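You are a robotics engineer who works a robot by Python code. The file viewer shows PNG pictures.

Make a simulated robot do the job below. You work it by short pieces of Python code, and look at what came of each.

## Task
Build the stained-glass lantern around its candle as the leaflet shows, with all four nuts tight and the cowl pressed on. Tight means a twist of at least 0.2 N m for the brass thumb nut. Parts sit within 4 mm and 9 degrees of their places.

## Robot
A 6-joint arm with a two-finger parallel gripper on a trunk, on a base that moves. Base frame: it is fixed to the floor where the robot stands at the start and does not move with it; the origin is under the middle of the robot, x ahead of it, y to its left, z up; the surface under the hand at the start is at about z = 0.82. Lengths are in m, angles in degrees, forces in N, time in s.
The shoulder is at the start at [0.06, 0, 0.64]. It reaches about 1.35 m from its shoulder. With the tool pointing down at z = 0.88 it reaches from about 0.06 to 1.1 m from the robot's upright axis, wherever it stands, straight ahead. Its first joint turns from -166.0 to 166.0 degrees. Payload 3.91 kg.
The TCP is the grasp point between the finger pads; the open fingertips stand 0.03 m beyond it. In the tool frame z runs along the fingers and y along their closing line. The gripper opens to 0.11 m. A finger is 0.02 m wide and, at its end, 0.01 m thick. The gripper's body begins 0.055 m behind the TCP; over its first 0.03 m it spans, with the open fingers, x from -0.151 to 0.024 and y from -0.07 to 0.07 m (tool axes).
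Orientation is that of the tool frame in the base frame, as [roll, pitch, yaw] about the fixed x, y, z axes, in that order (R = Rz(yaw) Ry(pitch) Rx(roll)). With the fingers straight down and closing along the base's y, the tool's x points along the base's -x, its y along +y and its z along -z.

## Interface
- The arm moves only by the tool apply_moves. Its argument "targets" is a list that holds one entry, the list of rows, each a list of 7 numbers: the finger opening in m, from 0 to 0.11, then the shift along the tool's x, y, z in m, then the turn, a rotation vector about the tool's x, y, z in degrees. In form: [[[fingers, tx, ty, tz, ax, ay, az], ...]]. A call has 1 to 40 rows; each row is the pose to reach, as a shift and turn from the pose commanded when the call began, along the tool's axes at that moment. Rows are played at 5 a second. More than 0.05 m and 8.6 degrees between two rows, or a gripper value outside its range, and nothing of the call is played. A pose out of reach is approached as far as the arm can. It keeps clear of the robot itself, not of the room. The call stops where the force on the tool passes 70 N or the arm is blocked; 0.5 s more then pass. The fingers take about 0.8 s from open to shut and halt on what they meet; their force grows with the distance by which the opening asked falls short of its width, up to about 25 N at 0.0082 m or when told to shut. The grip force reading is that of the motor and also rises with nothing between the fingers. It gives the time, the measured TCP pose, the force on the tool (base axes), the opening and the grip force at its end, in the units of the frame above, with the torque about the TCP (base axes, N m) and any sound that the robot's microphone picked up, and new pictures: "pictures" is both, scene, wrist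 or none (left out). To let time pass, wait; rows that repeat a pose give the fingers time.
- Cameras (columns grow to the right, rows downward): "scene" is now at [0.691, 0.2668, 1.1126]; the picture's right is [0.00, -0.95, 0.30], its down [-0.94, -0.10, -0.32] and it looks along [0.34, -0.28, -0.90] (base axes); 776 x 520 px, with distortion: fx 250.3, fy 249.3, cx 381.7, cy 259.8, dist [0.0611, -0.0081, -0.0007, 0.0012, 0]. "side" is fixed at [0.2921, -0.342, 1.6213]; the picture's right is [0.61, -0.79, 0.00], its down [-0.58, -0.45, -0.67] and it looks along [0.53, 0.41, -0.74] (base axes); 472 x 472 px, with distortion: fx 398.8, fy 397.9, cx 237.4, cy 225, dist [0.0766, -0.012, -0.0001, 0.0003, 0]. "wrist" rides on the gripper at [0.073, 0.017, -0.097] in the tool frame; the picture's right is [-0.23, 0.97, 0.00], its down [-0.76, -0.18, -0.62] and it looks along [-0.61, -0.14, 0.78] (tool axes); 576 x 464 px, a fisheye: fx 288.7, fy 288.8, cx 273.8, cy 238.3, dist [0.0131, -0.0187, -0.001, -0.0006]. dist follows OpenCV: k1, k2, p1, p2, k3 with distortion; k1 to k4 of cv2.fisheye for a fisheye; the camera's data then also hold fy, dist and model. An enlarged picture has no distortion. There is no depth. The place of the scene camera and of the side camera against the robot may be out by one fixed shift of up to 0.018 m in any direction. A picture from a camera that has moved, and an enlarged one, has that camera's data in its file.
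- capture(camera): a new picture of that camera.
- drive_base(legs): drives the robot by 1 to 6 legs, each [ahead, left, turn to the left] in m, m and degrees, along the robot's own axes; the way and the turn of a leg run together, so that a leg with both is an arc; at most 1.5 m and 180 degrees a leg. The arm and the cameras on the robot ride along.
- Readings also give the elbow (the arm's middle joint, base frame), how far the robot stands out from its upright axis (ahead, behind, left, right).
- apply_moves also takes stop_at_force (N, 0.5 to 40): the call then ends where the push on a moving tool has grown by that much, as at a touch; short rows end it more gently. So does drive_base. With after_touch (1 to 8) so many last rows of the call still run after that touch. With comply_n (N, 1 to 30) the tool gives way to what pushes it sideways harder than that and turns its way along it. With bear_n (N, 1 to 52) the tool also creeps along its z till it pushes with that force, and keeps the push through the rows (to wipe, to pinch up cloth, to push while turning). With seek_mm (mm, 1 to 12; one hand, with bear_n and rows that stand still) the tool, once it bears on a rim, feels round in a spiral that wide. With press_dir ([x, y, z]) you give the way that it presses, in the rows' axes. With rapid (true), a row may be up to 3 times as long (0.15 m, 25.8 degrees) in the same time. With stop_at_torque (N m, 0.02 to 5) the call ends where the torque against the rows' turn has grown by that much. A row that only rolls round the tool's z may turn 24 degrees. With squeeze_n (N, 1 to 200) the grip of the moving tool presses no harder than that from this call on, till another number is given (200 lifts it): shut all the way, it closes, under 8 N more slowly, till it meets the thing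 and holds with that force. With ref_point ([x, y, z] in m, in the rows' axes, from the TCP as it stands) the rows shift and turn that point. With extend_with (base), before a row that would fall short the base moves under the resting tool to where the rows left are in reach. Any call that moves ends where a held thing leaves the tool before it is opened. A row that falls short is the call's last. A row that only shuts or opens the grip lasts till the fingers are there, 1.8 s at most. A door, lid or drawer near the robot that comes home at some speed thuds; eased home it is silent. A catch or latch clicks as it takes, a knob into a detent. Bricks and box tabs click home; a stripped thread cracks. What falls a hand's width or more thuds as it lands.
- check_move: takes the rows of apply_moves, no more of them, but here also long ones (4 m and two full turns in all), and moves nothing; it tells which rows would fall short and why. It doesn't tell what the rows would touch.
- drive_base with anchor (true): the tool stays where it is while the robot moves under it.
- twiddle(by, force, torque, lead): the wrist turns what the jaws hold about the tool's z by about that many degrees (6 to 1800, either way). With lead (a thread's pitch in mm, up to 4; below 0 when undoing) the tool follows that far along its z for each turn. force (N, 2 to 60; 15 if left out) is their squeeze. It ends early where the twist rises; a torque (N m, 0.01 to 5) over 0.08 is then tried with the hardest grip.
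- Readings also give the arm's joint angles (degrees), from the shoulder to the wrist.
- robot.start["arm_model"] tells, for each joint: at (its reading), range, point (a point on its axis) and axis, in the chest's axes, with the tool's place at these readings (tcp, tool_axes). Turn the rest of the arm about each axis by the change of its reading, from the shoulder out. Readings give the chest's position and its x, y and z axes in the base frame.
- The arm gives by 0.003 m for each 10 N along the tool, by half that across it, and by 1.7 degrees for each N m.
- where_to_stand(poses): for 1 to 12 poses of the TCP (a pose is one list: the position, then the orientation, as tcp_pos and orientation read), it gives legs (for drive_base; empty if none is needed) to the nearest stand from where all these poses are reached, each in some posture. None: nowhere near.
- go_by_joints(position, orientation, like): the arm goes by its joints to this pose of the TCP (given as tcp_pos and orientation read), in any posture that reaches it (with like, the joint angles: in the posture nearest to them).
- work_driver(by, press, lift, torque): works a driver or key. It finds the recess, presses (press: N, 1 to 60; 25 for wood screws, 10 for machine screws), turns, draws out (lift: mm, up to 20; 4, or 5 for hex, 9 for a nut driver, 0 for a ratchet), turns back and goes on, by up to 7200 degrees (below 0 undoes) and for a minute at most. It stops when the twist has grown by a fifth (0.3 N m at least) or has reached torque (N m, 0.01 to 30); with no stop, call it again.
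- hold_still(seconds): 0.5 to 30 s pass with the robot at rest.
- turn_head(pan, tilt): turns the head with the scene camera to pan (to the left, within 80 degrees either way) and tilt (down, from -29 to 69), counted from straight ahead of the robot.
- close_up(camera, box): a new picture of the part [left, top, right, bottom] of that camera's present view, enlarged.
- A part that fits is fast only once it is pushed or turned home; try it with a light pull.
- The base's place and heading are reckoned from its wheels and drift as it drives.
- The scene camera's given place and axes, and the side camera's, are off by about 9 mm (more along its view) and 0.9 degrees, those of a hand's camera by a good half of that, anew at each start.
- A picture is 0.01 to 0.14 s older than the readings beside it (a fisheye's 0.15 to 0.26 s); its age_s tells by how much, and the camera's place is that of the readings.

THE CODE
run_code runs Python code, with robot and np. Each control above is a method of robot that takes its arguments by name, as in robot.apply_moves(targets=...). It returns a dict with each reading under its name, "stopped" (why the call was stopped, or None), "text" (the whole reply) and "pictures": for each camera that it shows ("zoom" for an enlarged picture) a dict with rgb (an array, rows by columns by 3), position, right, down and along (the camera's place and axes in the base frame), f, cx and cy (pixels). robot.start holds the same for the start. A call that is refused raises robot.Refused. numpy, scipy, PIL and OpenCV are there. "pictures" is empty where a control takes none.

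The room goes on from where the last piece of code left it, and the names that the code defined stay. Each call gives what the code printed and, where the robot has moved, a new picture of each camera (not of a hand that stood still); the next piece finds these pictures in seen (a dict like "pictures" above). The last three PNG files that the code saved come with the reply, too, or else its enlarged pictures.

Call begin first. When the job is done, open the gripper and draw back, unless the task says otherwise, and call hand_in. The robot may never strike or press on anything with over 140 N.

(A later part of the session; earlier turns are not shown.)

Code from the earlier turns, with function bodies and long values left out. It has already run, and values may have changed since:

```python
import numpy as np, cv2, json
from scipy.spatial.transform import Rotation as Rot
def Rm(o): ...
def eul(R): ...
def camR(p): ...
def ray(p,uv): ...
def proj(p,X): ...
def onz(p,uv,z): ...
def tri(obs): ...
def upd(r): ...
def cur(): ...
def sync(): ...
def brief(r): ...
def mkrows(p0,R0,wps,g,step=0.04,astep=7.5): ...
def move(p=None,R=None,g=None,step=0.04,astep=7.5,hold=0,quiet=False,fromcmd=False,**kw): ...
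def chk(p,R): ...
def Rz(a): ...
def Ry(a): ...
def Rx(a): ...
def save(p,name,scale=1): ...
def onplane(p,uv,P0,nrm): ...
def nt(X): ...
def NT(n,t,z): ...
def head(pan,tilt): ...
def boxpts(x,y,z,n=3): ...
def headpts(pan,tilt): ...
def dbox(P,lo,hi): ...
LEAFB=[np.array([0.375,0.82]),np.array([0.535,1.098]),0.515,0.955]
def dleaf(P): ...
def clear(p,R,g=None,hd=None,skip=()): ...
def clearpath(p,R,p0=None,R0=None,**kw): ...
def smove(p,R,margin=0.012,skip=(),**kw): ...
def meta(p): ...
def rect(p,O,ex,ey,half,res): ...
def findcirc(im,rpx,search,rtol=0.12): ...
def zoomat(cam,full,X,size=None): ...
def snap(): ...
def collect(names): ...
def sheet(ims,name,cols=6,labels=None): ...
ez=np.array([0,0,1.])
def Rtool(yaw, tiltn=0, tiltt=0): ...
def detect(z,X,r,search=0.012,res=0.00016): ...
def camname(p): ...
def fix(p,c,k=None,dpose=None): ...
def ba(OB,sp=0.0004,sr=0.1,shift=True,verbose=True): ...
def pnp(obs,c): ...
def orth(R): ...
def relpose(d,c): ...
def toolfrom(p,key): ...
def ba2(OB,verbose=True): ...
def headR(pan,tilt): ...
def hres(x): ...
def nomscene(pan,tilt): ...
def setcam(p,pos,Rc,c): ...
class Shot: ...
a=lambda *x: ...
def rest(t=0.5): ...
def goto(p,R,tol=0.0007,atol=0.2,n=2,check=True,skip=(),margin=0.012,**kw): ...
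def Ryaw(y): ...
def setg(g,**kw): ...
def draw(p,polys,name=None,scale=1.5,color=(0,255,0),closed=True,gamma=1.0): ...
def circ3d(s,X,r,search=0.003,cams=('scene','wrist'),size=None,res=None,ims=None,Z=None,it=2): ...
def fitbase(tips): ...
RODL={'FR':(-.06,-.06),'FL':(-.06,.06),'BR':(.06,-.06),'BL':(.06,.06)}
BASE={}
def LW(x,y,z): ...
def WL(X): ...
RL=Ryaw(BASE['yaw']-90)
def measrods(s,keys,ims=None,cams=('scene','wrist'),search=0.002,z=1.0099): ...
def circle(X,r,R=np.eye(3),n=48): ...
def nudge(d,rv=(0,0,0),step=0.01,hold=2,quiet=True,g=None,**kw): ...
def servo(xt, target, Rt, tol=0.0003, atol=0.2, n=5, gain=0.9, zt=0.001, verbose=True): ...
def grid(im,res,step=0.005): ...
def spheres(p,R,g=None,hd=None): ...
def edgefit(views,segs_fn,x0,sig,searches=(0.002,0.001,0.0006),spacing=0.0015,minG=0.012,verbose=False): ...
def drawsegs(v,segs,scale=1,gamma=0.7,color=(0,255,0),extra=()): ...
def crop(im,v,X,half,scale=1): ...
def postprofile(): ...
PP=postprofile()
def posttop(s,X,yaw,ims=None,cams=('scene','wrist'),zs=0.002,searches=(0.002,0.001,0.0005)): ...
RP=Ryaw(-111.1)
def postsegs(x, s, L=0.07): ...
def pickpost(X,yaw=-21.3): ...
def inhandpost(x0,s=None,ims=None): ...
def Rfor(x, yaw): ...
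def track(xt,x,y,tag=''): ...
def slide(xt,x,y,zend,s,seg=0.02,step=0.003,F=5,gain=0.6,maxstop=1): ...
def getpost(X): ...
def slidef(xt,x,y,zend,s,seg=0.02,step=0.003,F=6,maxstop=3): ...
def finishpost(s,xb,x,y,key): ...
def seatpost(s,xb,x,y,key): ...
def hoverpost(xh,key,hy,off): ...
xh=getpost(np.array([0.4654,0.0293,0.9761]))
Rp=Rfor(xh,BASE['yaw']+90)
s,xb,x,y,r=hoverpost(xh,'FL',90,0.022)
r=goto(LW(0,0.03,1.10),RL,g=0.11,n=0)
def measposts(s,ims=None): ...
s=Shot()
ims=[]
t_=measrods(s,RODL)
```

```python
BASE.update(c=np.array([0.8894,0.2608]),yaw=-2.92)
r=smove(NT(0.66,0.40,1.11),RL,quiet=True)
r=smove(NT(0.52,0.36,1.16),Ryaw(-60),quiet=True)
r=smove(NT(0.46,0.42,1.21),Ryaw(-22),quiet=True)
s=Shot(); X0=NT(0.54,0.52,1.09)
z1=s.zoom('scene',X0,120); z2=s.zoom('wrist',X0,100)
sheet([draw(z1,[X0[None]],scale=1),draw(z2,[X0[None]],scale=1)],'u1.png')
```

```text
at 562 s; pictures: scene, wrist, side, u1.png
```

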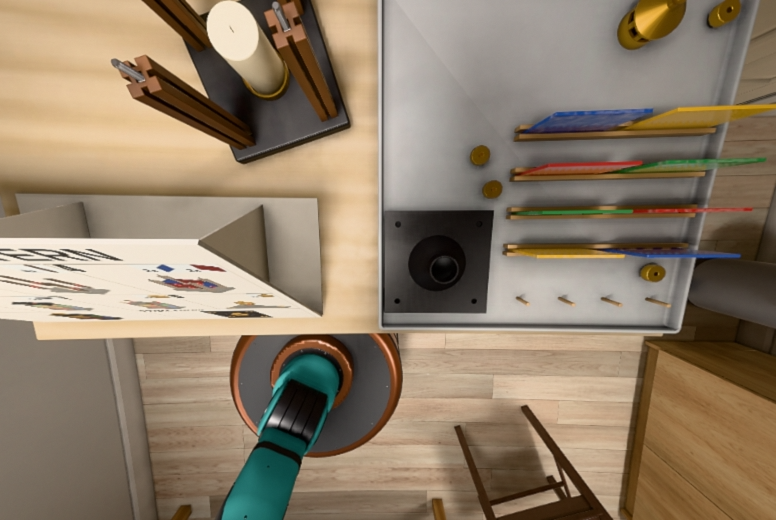

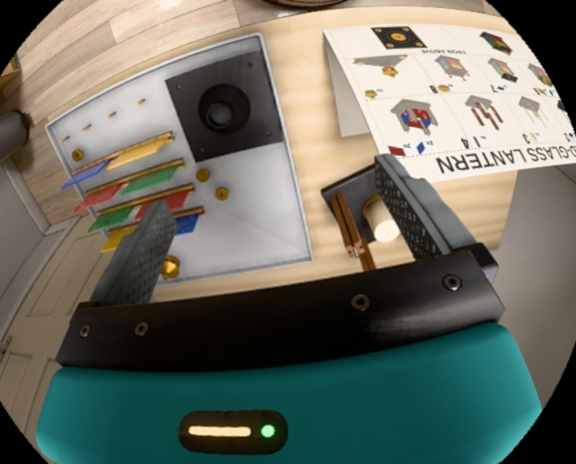

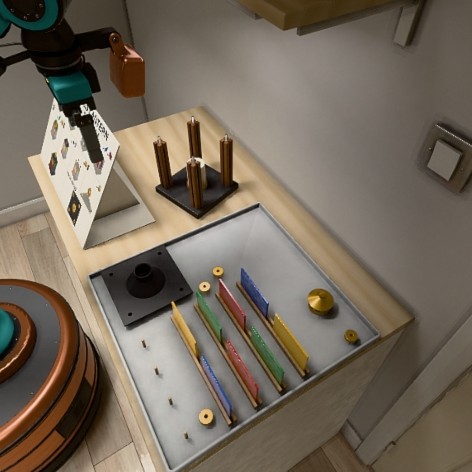

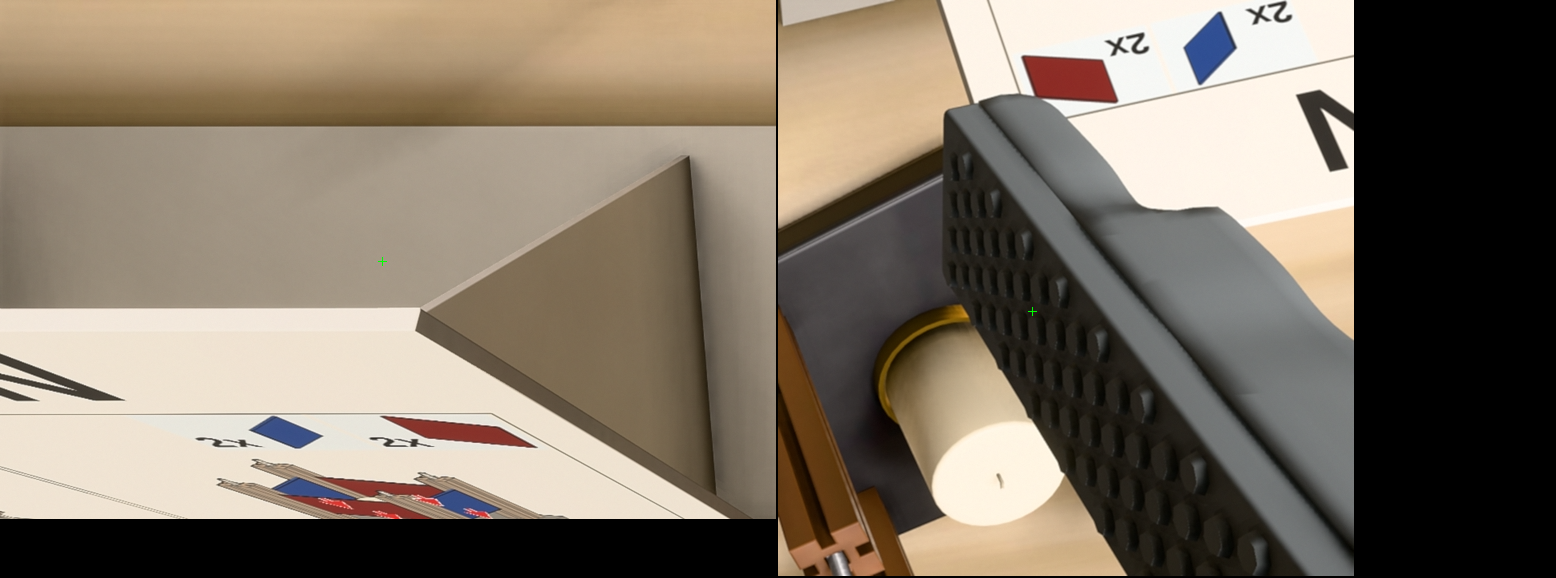

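```python
for z_ in(1.07,1.08,1.09,1.10): print(z_,nt(onz(z1,(421,310),z_)),nt(onz(z1,(5,309),z_)),nt(onz(z2,(522,214),z_)))
r=smove(NT(0.50,0.30,1.16),Ryaw(-60),quiet=True)
r=goto(NT(0.58,0.20,1.04),RP,g=0.11,n=0)
s=Shot(); save(s.s,'u1.png',1.5); save(s.w,'u2.png',2)
```

```text
1.07 [0.5322 0.5301 1.07  ] [0.5316 0.5861 1.07  ] [0.5419 0.5794 1.07  ]
1.08 [0.5333 0.5231 1.08  ] [0.5326 0.5753 1.08  ] [0.5356 0.5736 1.08  ]
1.09 [0.5343 0.5161 1.09  ] [0.5337 0.5646 1.09  ] [0.5293 0.5677 1.09  ]
1.1 [0.5354 0.5091 1.1   ] [0.5348 0.5539 1.1   ] [0.523  0.5618 1.1   ]
t 565.6 p [0.6142, -0.0334, 1.0387] o [-180.0, 0.3, 68.9] F [0.0, 0.4, -1.4] M [0.01, 0.03, 0.0] gap 0.1098 gf 0.1   {'mean force': [0.18, -0.48, 0.15]}
at 566 s; pictures: scene, wrist, side, u1.png, u2.png
```

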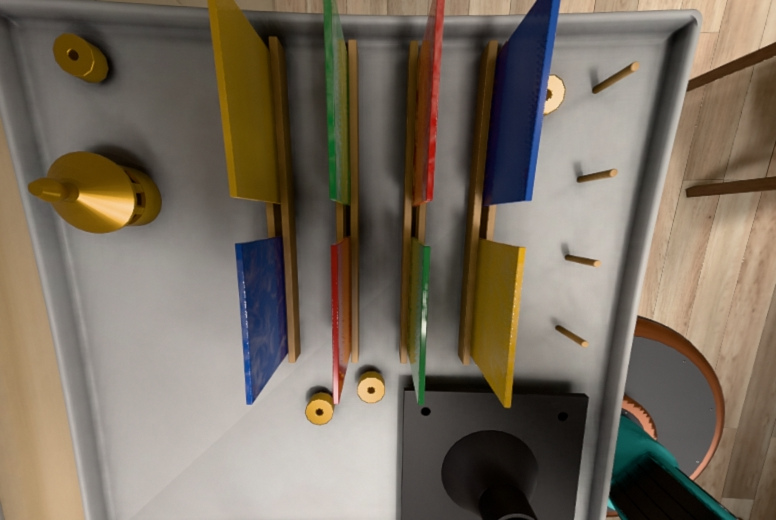

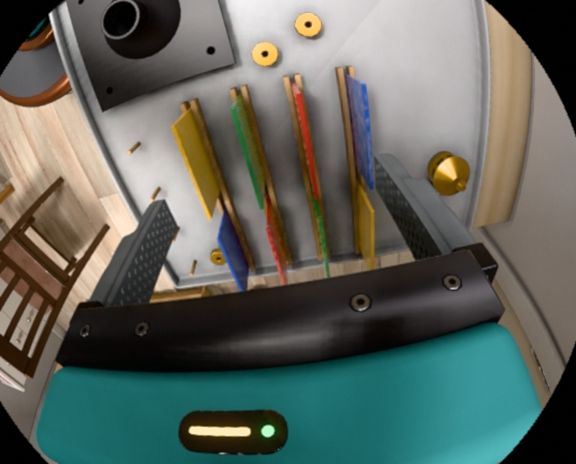

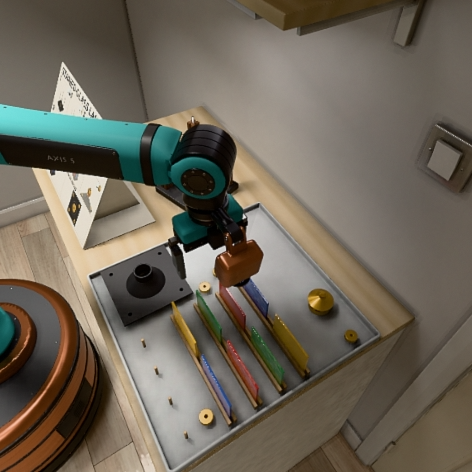

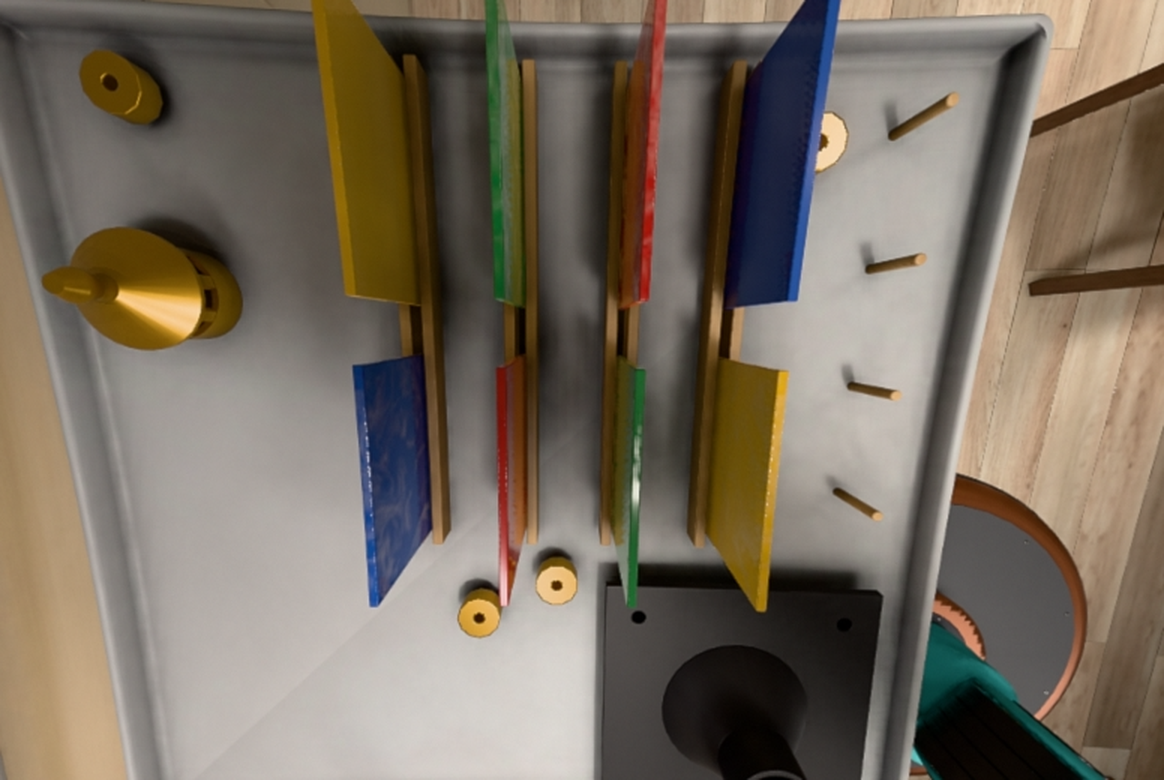

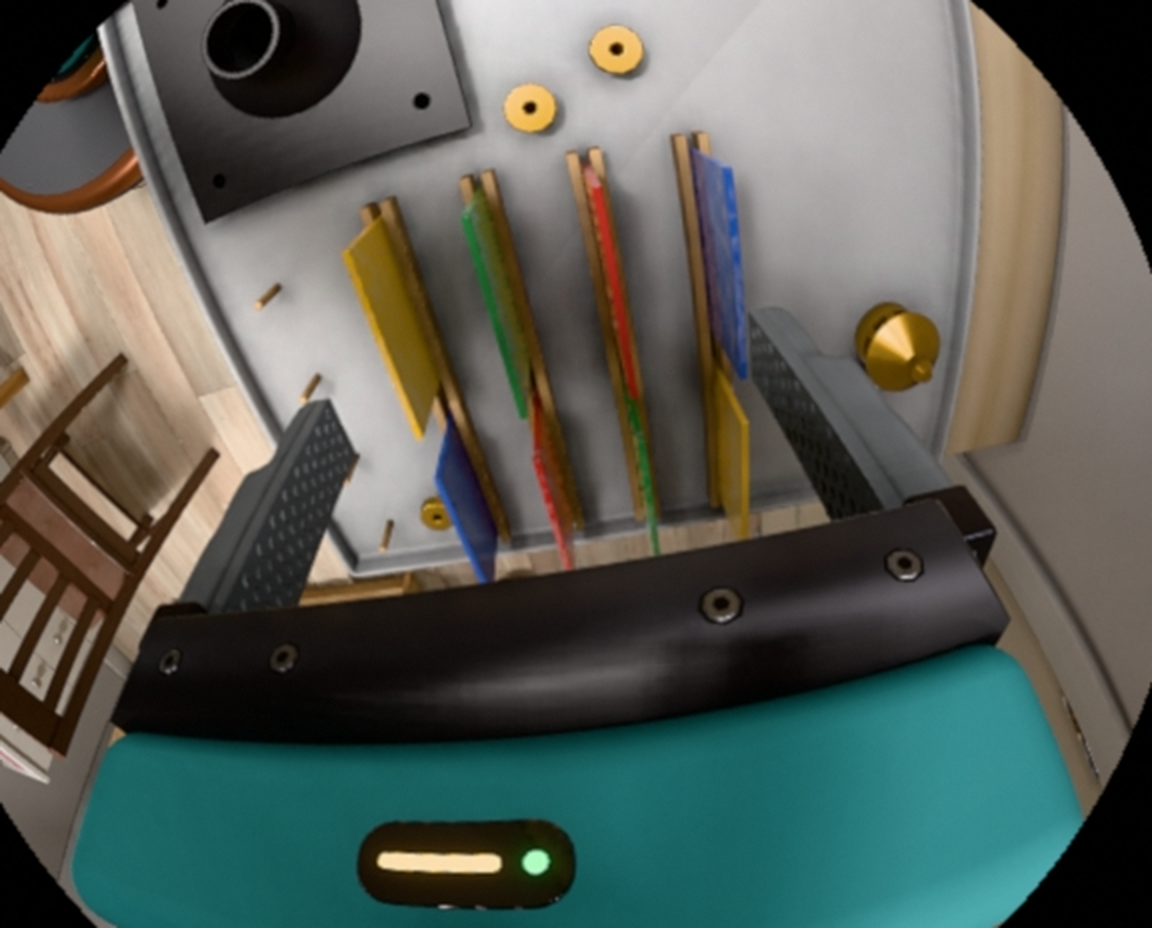

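```python
LEAFB[1]=np.array([0.534,1.087])
PANE={}
for n,c in dict(blue=[((376,604),(727,168)),((358,366),(743,376))],red=[((504,604),(594,172)),((502,367),(636,398))],green=[((632,605),(466,215)),((640,369),(522,416))],yellow=[((761,610),(348,254)),((783,371),(420,435))]).items():
    E=[tri([(s.s,np.array(u)/1.5),(s.w,np.array(v)/2)]) for u,v in c]
    A,B=E[0][0],E[1][0]; print(n,A,B,'len',np.linalg.norm(A-B),'yaw',np.degrees(np.arctan2(*(A-B)[1::-1])),E[0][1],E[1][1]); PANE[n+'A']=(A+B)/2
ims=[]
X=PANE['redA']; TT=np.array([np.cos(np.radians(68.8)),np.sin(np.radians(68.8)),0]); NN=np.cross(TT,ez)
for e_ in(1,-1):
    for c in('scene','wrist'):
        Xe=X+TT*e_*0.05; z=s.zoom(c,Xe); ims.append(grid(rect(z,Xe,-TT,-NN,0.012,0.00006),0.00006,0.001))
sheet(ims,'s.png',cols=4)
```

```text
blue [ 0.701  -0.0397  0.8989] [ 0.6646 -0.1355  0.898 ] len 0.10244793663155609 yaw 69.16783625662285 [0.0121 0.0121] [0.4207 0.4207]
red [ 0.6528 -0.0152  0.8928] [ 0.6128 -0.1164  0.8993] len 0.10894515084905296 yaw 68.45613768217406 [0.5857 0.5857] [0.3728 0.3728]
green [0.5989 0.0002 0.8986] [ 0.561  -0.0959  0.8969] len 0.10330237175294722 yaw 68.48786642053959 [0.1795 0.1795] [0.6647 0.6647]
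yellow [0.5482 0.0182 0.9012] [ 0.5096 -0.0757  0.8963] len 0.10158997529056031 yaw 67.63510099147014 [0.1318 0.1318] [0.3197 0.3197]
at 566 s; pictures: s.png
```

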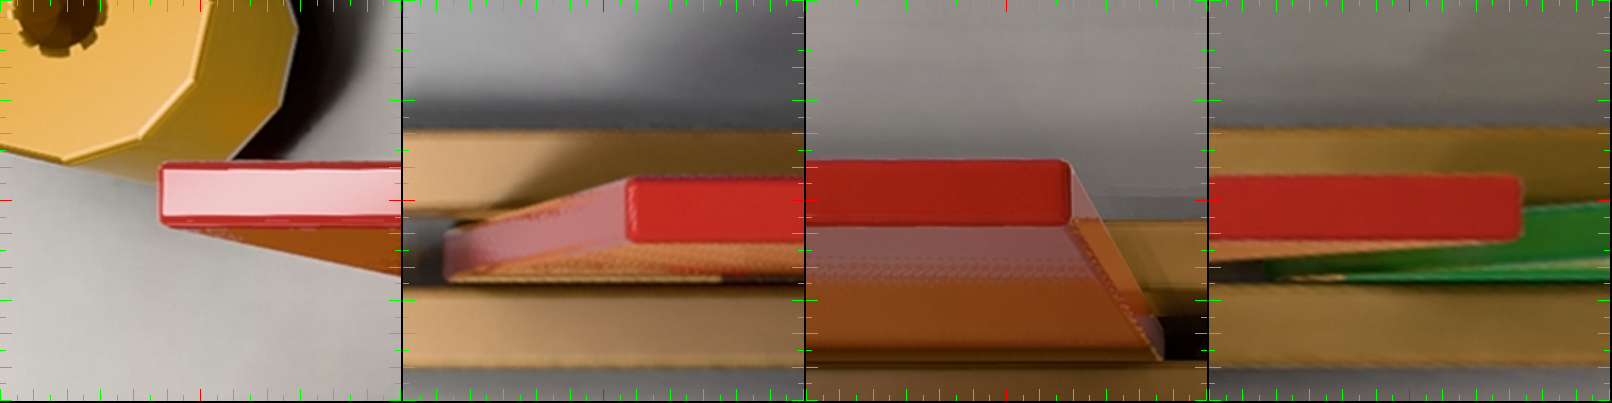

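```python
PL,PTH,PH=0.104,0.004,0.075
def panetopsegs(x):
    Q=Rz(x[3]); L=x[4]/2; h=x[5]/2; W=lambda a,b:x[:3]+Q@np.array([a,b,0])
    S=[(W(e*L,-h+.0005),W(e*L,h-.0005)) for e in(1,-1) for _ in range(3)]
    for sy in(1,-1): S+=[(W(L-.001,sy*h),W(L-.02,sy*h)),(W(-L+.001,sy*h),W(-L+.02,sy*h))]
    return S
def panetop(s,X,yaw=68.8,ims=None,free=False,cams=('scene','wrist'),zs=0.0003,ends=(1,-1),searches=(0.003,0.0015,0.0007)):
    d=Rz(yaw)[:,0]; V=[];C=[]
    for c in cams:
        for e_ in ends:
            v=s.zoom(c,X+d*e_*0.046)
            if v is not None: V.append(v); C.append(X+d*e_*0.046)
    x0=np.r_[X,yaw,PL,PTH]
    x,e,M,r=edgefit(V,panetopsegs,x0,[.004,.004,0.003 if free else zs,2,0.003 if free else 0.00005,0.0005 if free else 0.00002],searches,spacing=0.001)
    if ims is not None: ims+=[crop(drawsegs(v,panetopsegs(x)),v,c_,180) for v,c_ in zip(V,C)]
    return x,e*1000,len(M)
ims=[]
print(panetop(s,np.r_[PANE['redA'][:2]-0.0012*TT[:2],0.899],ims=ims,free=True))
print(panetop(s,np.r_[PANE['greenA'][:2],0.899],ims=ims,free=True))
sheet(ims,'s.png',cols=4)
```

```text
(array([ 0.6312, -0.068 ,  0.9004, 68.996 ,  0.1032,  0.0038]), np.float64(0.11687839558731518), 176)
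(array([ 0.5804, -0.0481,  0.8996, 68.9335,  0.1038,  0.004 ]), np.float64(0.1112872320110767), 172)
at 566 s; pictures: s.png
```

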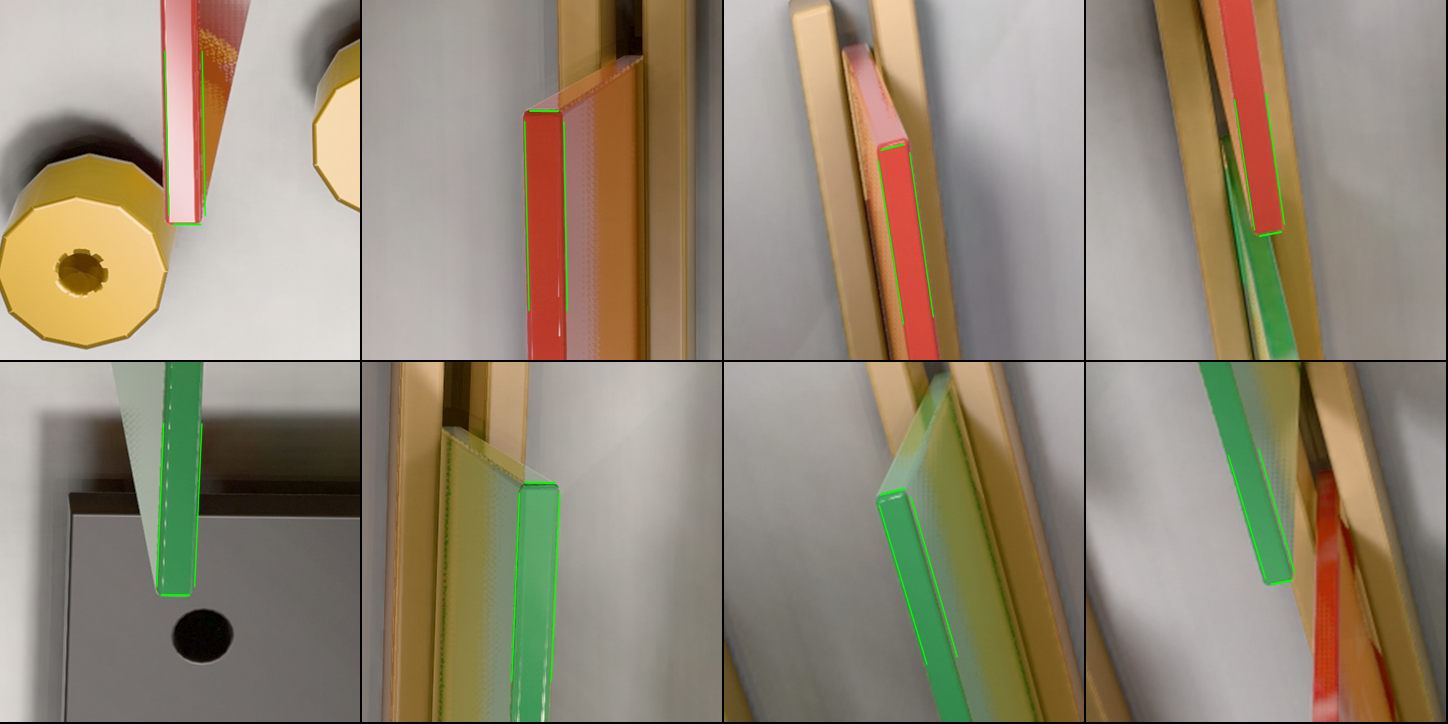

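```python
PH=0.0755; PZ=0.8995
def pickpane(X,yaw=68.9):
    R=Ryaw(yaw-180); X=np.r_[X[:2],PZ]
    goto(X+0.04*Rz(yaw)[:,0]+[0,0,0.11],R,g=0.11,n=0)
    s=Shot(); ims=[]; x,e,n=panetop(s,X,yaw,ims); print('top',x,e,n); sheet(ims,'s.png',cols=4)
    assert e<0.25 and n>110 and abs(x[3]-68.9)<1
    R=Ryaw(x[3]-180)
    goto([x[0],x[1],0.942],R,g=0.024,skip=('tpanes',),n=1)
    s=Shot(); x2,e,n=panetop(s,np.r_[x[:2],PZ],x[3],ims,cams=('wrist',),zs=0.00005,ends=(1,),searches=(0.0015,0.0007)); print('check',x2,e,n); sheet(ims,'s.png',cols=5)
    assert e<0.25 and n>30 and np.linalg.norm((x2[:3]+Rz(x2[3])[:,0]*0.04-x[:3]-Rz(x[3])[:,0]*0.04)[:2])<0.0015
    r=move([x[0],x[1],0.914],R,step=0.005,stop_at_force=3,hold=1,quiet=True); assert not r['stopped'],r['text']
    s=servo([0,0,0],[x[0],x[1],0.9115],R,tol=0.0007,atol=0.3,n=3,gain=0.7)
    r=setg(0.0); assert 0.001<r['finger_gap']<0.006
    s=Shot(); xb=s.tool([x[0],x[1],PZ-PH]); xt=s.tool([x[0],x[1],PZ]); print('grasp bottom',xb,'top',xt)
    ax=(xb-xt)/np.linalg.norm(xb-xt)
    r=nudge([0,0,0.02],step=0.003,stop_at_force=8); assert not r['stopped'],r['text']
    r=nudge([0,0,0.16],step=0.025,quiet=False)
    return np.r_[xb[0],0,xb[2],0,np.degrees(np.arctan2(ax[0],ax[2])),0]
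def panesegs(x,s):
    Q=Rot.from_rotvec(np.radians(x[3:6])).as_matrix(); W=lambda *a:s.world(x[:3]+Q@np.array(a)); S=[]; L=PL/2; h=PTH/2
    for sx,c in((1,('wrist',)),(-1,('scene',))):
        top=-PH+0.001 if sx>0 else -0.045
        for y in(-h,h): S.append((W(sx*L,y,-.001),W(sx*L,y,top),c))
        for _ in range(3): S.append((W(sx*L,-h+.0005,0),W(sx*L,h-.0005,0),c))
    c=('wrist',)
    for y in(-h,h): S.append((W(L-.001,y,-PH),W(0.015,y,-PH),c))
    for _ in range(3): S.append((W(L,-h+.0005,-PH),W(L,h-.0005,-PH),c))
    S.append((W(L-.001,h,0),W(0.0,h,0),c))
    return S
def inhandpane(x0,s=None,ims=None):
    s=s or Shot(); zb=x0[2]
    V=[s.zoom('scene',s.world([-.052,0,zb-0.015]),110),s.zoom('wrist',s.world([.052,0,zb-0.03]),80)]
    V=[v for v in V if v is not None]
    x,e,M,r=edgefit(V,lambda x:panesegs(x,s),x0,[.001,.0005,.001,0.2,0.3,0.2],searches=(0.0015,0.0007,0.0005))
    print('inhand',x[:3]*1000,x[3:],e*1000,len(M))
    if ims is not None: ims+=[drawsegs(v,panesegs(x,s)) for v in V]
    return x
xh0=pickpane(np.array([0.6312,-0.068]))
ims=[]; xh=inhandpane(xh0,ims=ims); sheet(ims,'u1.png')
```

```text
t 567.0 p [0.6445, -0.0294, 1.0093] o [-179.8, -0.3, 68.9] F [0.2, 1.0, 0.1] M [-0.03, 0.0, -0.02] gap 0.1098 gf 0.1   {'mean force': [0.33, -0.29, -0.49]}
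top [ 0.6313 -0.0679  0.8996 68.8953  0.104   0.004 ] 0.17720673881146737 188
t 569.3 p [0.6307, -0.0668, 0.9423] o [179.8, 0.3, 68.9] F [0.3, 0.2, -0.2] M [0.02, -0.03, 0.04] gap 0.024 gf 0.0   {'mean force': [-0.17, 0.58, -0.31]}
check [ 0.6312 -0.0677  0.8995 68.8497  0.104   0.004 ] 0.059951315611423736 44
  servo [-1.45  1.52 -2.99] [-0.53 -0.29 -0.11]
  servo [-0.17 -0.79 -1.43] [-0.02 -0.07 -0.09]
  servo [0.59 0.4  0.54] [ 0.02 -0.06 -0.11]
  servo [0.59 0.4  0.53] [ 0.01 -0.06 -0.1 ]
t 576.8 p [0.6312, -0.0673, 0.9124] o [-179.9, -0.1, 69.0] F [-1.4, -0.4, -0.6] M [0.0, 0.01, 0.01] gap 0.0031 gf 24.7   {'mean force': [0.01, 0.07, 0.01]}
grasp bottom [-0.0005  0.0004  0.0878] top [-0.0004  0.0002  0.0123]
t 581.3 p [0.6292, -0.0684, 1.0917] o [-179.9, 0.0, 69.0] F [0.0, -0.3, -1.3] M [0.0, -0.02, 0.02] gap 0.0031 gf 25.5   {'mean force': [-0.51, 0.43, 0.42]}
inhand [-1.1403 -0.087  86.1407] [ 0.0927 -0.3483 -0.3736] 0.07447938547411838 184
at 582 s; pictures: scene, wrist, side, s.png, u1.png
```

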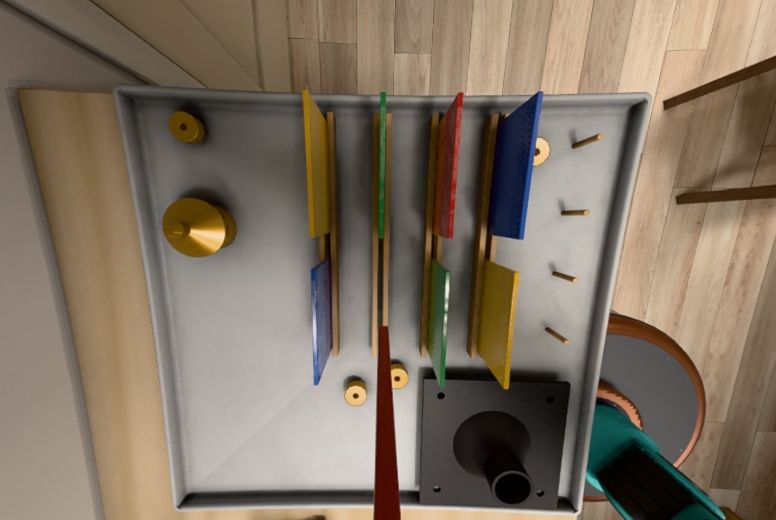

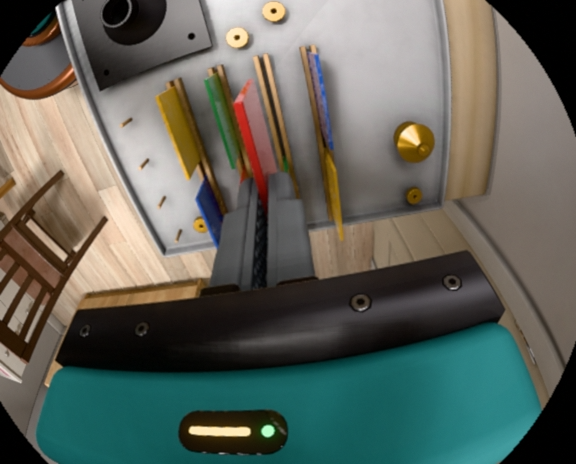

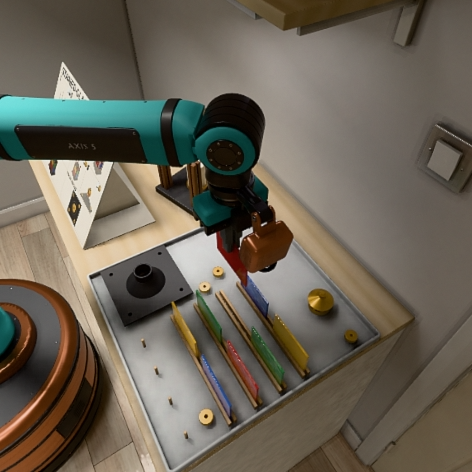

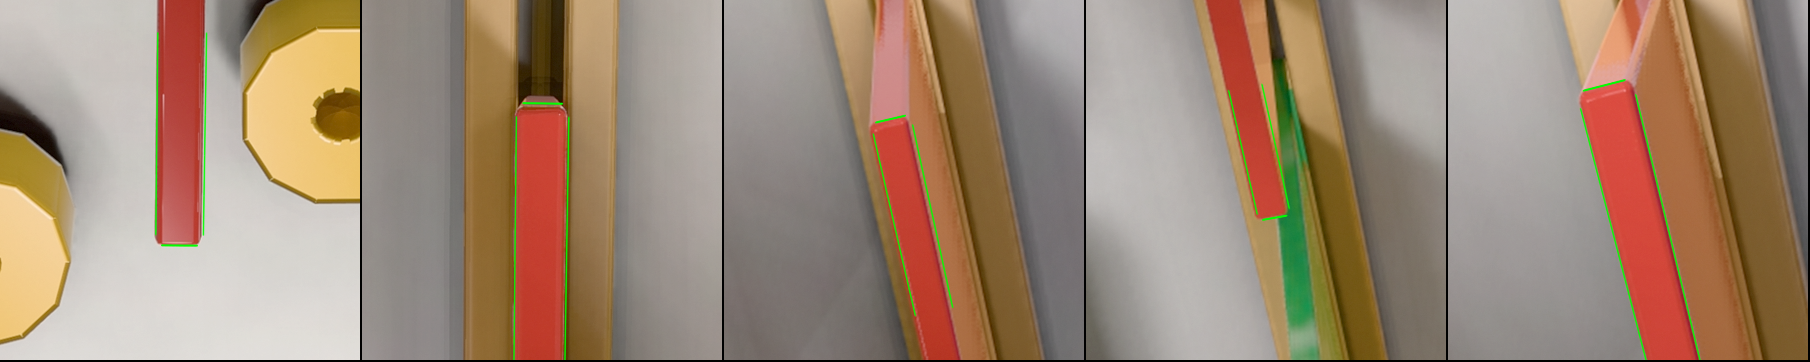

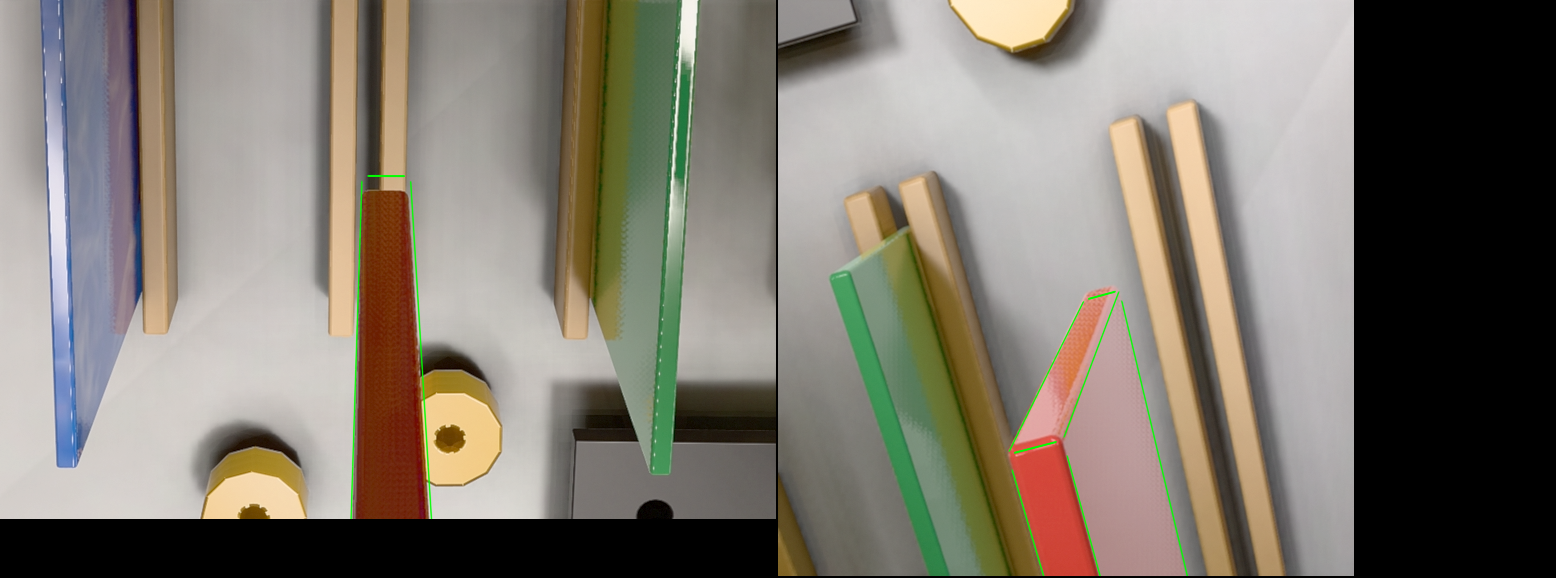

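```python
s=Shot(); zb=xh0[2]
V=[s.zoom('scene',s.world([-.052,0,zb-0.008]),86),s.zoom('wrist',s.world([.052,0,zb-0.03]),70)]
sheet([drawsegs(v,panesegs(xh0,s),scale=1.3) for v in V],'u1.png'); print(xh0)
```

```text
[-0.0005  0.      0.0878  0.     -0.0132  0.    ]
at 582 s; pictures: scene, wrist, side
```

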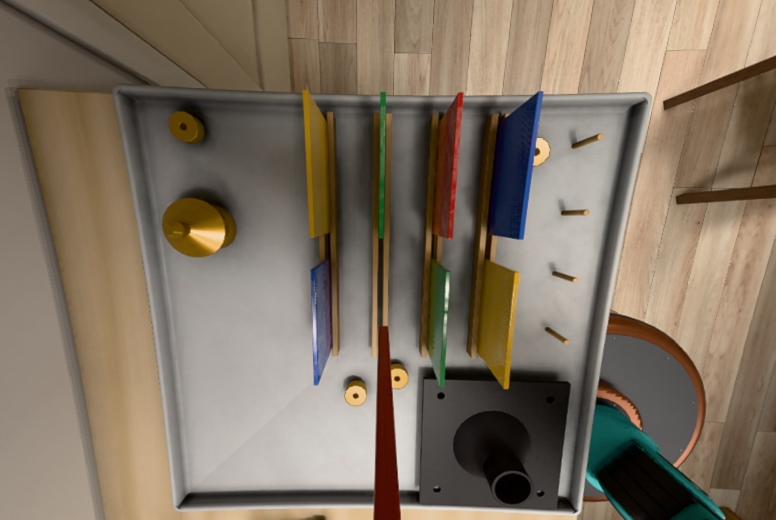

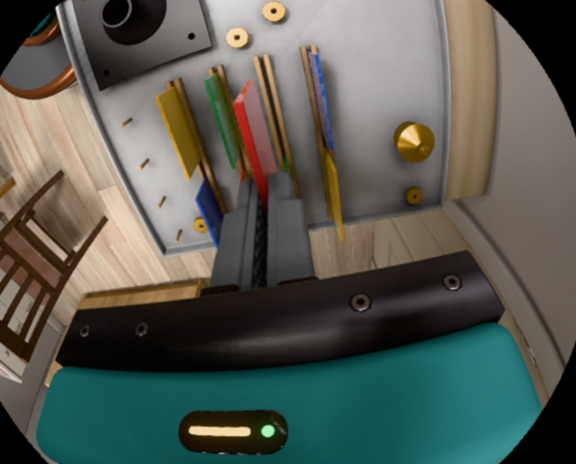

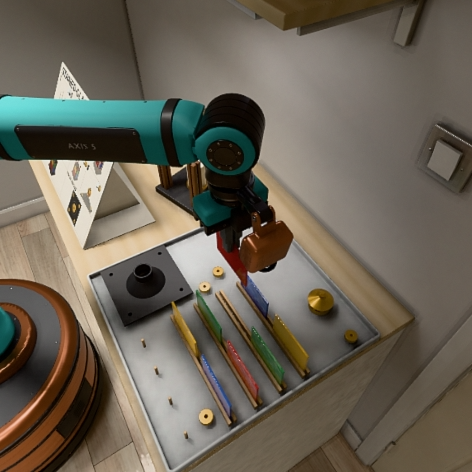

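```python
sheet([drawsegs(v,panesegs(xh0,s),scale=1.2) for v in V],'u1.png')
```

```text
at 582 s; pictures: u1.png
```

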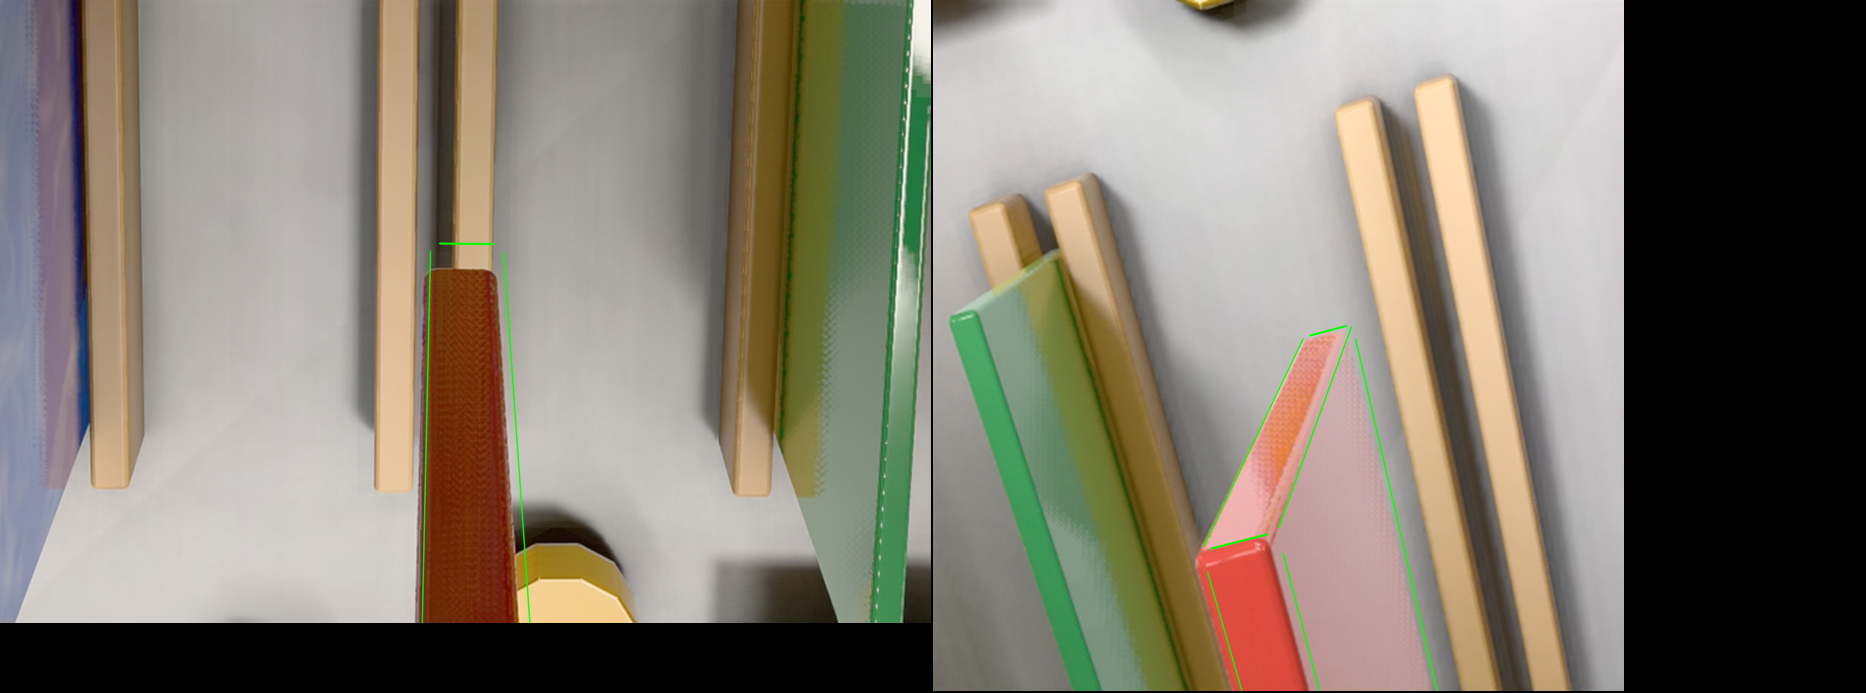

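```python
PL=0.1032; PH=0.075
def inhandpane(x0,s=None,ims=None,V=None):
    s=s or Shot(); zb=x0[2]
    V=V or [s.zoom('scene',s.world([-.052,0,zb-0.008]),86),s.zoom('wrist',s.world([.052,0,zb-0.03]),70)]
    x,e,M,r=edgefit(V,lambda x:panesegs(x,s),x0,[.0006,.0005,.0006,0.2,0.15,0.3],searches=(0.001,0.0006,0.0004))
    print('inhand',x[:3]*1000,x[3:],e*1000,len(M))
    if ims is not None: ims+=[drawsegs(v,panesegs(x,s),scale=1.2) for v in V]
    return x
ims=[]; xh=inhandpane(xh0+np.array([0.0005,0,-0.001,0,0,-0.4]),s,ims,V); sheet(ims,'u1.png')
SIDE={'B':((.06,0),-90,'BR','BL'),'F':((-.06,0),-90,'FR','FL'),'R':((0,-.06),0,'BR','FR'),'L':((0,.06),0,'BL','FL')}
def hoverpane(xh,side,zb=1.016):
    c,hy,k1,k2=SIDE[side]; R=Rfor(xh,BASE['yaw']+hy)
    return goto(LW(*c,zb)-R@xh[:3],R,step=0.02,n=1)
Rp=Rfor(xh,BASE['yaw']-90)
r=smove(NT(0.68,0.30,1.108),Rp,step=0.03,quiet=True)
r=goto(LW(0.03,-0.17,1.108),Rp,step=0.03,n=1)
r=smove(LW(0.03,0,1.108),Rp,step=0.02,quiet=True)
r=hoverpane(xh,'B')
```

```text
inhand [-0.5042  0.0151 85.4516] [ 0.0091 -0.137  -0.3506] 0.08285075562935654 175
t 586.4 p [0.9103, 0.0898, 1.1081] o [179.8, 0.2, 86.9] F [-0.5, 0.6, -0.1] M [-0.03, 0.0, 0.01] gap 0.0031 gf 24.4   {'mean force': [0.15, -0.08, -0.86]}
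t 590.6 p [0.95, 0.2583, 1.1019] o [180.0, -0.2, 86.5] F [-0.4, 0.5, -0.2] M [-0.03, 0.02, 0.02] gap 0.0031 gf 25.3   {'mean force': [0.23, -0.1, -0.95]}
at 591 s; pictures: scene, wrist, side, u1.png
```

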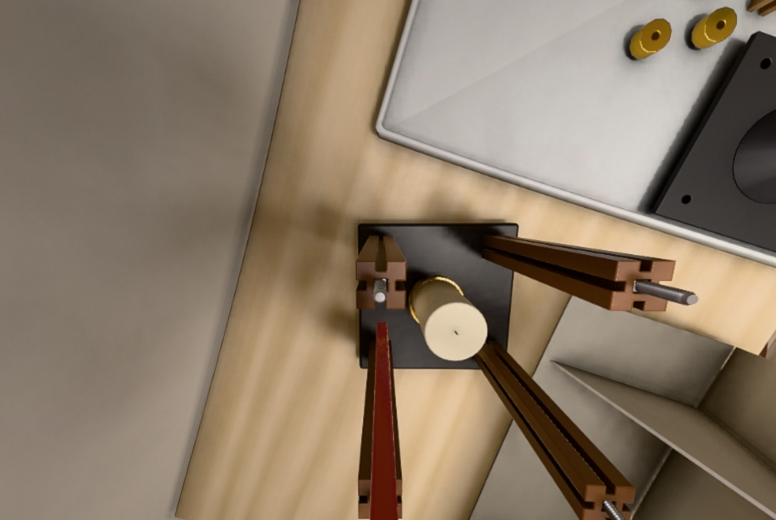

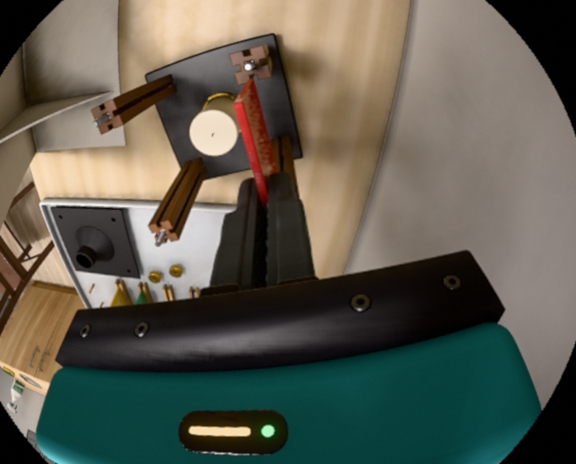

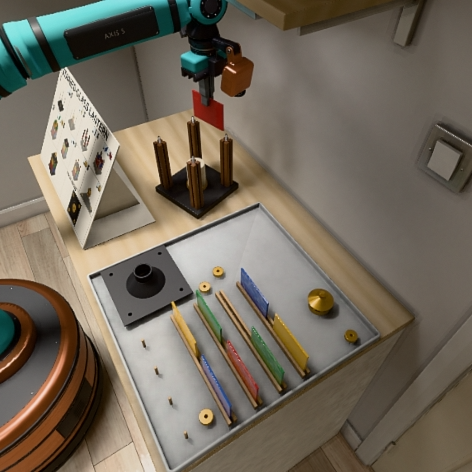

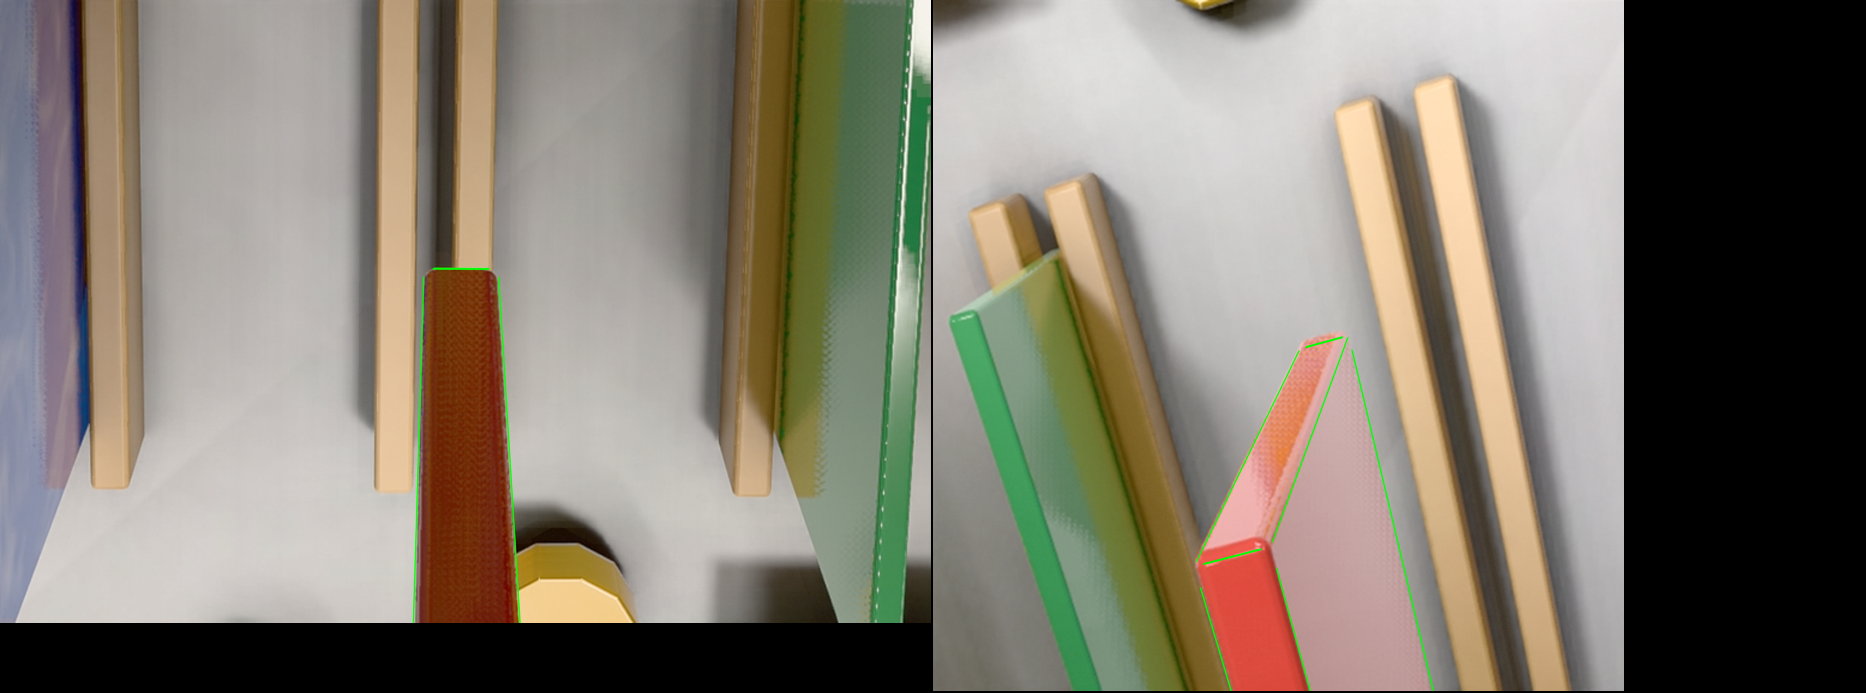

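```python
xh[0]+=0.0004; xh[2]=0.0865
def paneends(xh):
    Q=Rot.from_rotvec(np.radians(xh[3:6])).as_matrix(); return xh[:3]+Q@[-PL/2,0,0], xh[:3]+Q@[PL/2,0,0]
def grooves(s,side,xh,ims=None):
    c,hy,k1,k2=SIDE[side]; out=[]
    for k,cam in((k1,'scene'),(k2,'wrist')):
        X=LW(*RODL[k],0.9922); v=s.zoom(cam,X,100 if cam=='scene' else 70)
        fn=lambda x:[(x[:3]+Rz(x[3])@A,x[:3]+Rz(x[3])@B) for A,B in PP]
        x,e,M,r=edgefit([v],fn,np.r_[X,BASE['yaw']],[.002,.002,0.00005,3],(0.0015,0.0008,0.0005),spacing=0.001)
        o=np.array(RODL[k]); d=np.array(c)-o; d/=np.linalg.norm(d)
        G=x[:3]+Rz(x[3])@np.r_[d*0.0084,0]; out.append(G)
        print('  ',k,'post off',((WL(x[:3])[:2]-o)*1000).round(2),'yaw %.2f e %.2f'%(x[3]-BASE['yaw'],e*1000),len(M))
        if ims is not None:
            E=s.world(paneends(xh)[0 if cam=='scene' else 1]); Ey=s.R[:,1]*PTH/2; Ex=s.R[:,0]*0.006*(1 if cam=='scene' else -1); dz=np.array([0,0,E[2]-0.9922])
            im=drawsegs(v,fn(x),extra=[(np.array([E+Ey+Ex,E+Ey,E-Ey,E-Ey+Ex])-dz,(0,255,255)),(np.array([E+Ey,E-Ey]),(255,255,255))],scale=1.5)
            ims.append(crop(im,v,G,300,1.5))
    return out
def paneerr(s,xh,G):
    E=[s.world(e) for e in paneends(xh)]; d=[(g-e) for g,e in zip(G,E)]
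    al=[float(x@s.R[:,0]) for x in d]; lat=[float(x@s.R[:,1]) for x in d]
    print('   need: along %.2f (%.2f %.2f)  lateral %.2f %.2f  z %.4f %.4f'%(np.mean(al)*1000,al[0]*1000,al[1]*1000,lat[0]*1000,lat[1]*1000,E[0][2],E[1][2]),'F',s.r['mean force'])
    return np.mean(al),lat,E
s=Shot(); r=nudge(LW(0.06,0,0.9965)-s.world(xh[:3]),step=0.003,stop_at_force=2.5,quiet=False)
s=Shot(); ims=[]; G=grooves(s,'B',xh,ims); paneerr(s,xh,G); sheet(ims,'u1.png')
```

```text
t 593.0 p [0.9506, 0.2559, 1.0836] o [-179.9, -0.2, 86.5] F [-0.3, -0.6, -0.2] M [-0.03, 0.02, -0.03] gap 0.0031 gf 24.5   {'mean force': [-0.11, 0.33, -0.92]}
   BR post off [ 0.11 -0.2 ] yaw -0.34 e 0.05 117
   BL post off [-0.02  0.04] yaw 0.23 e 0.03 93
   need: along 1.53 (1.41 1.65)  lateral -0.33 -0.92  z 0.9967 0.9967 F [0.06, -0.04, -0.72]
at 594 s; pictures: scene, wrist, side, u1.png
```

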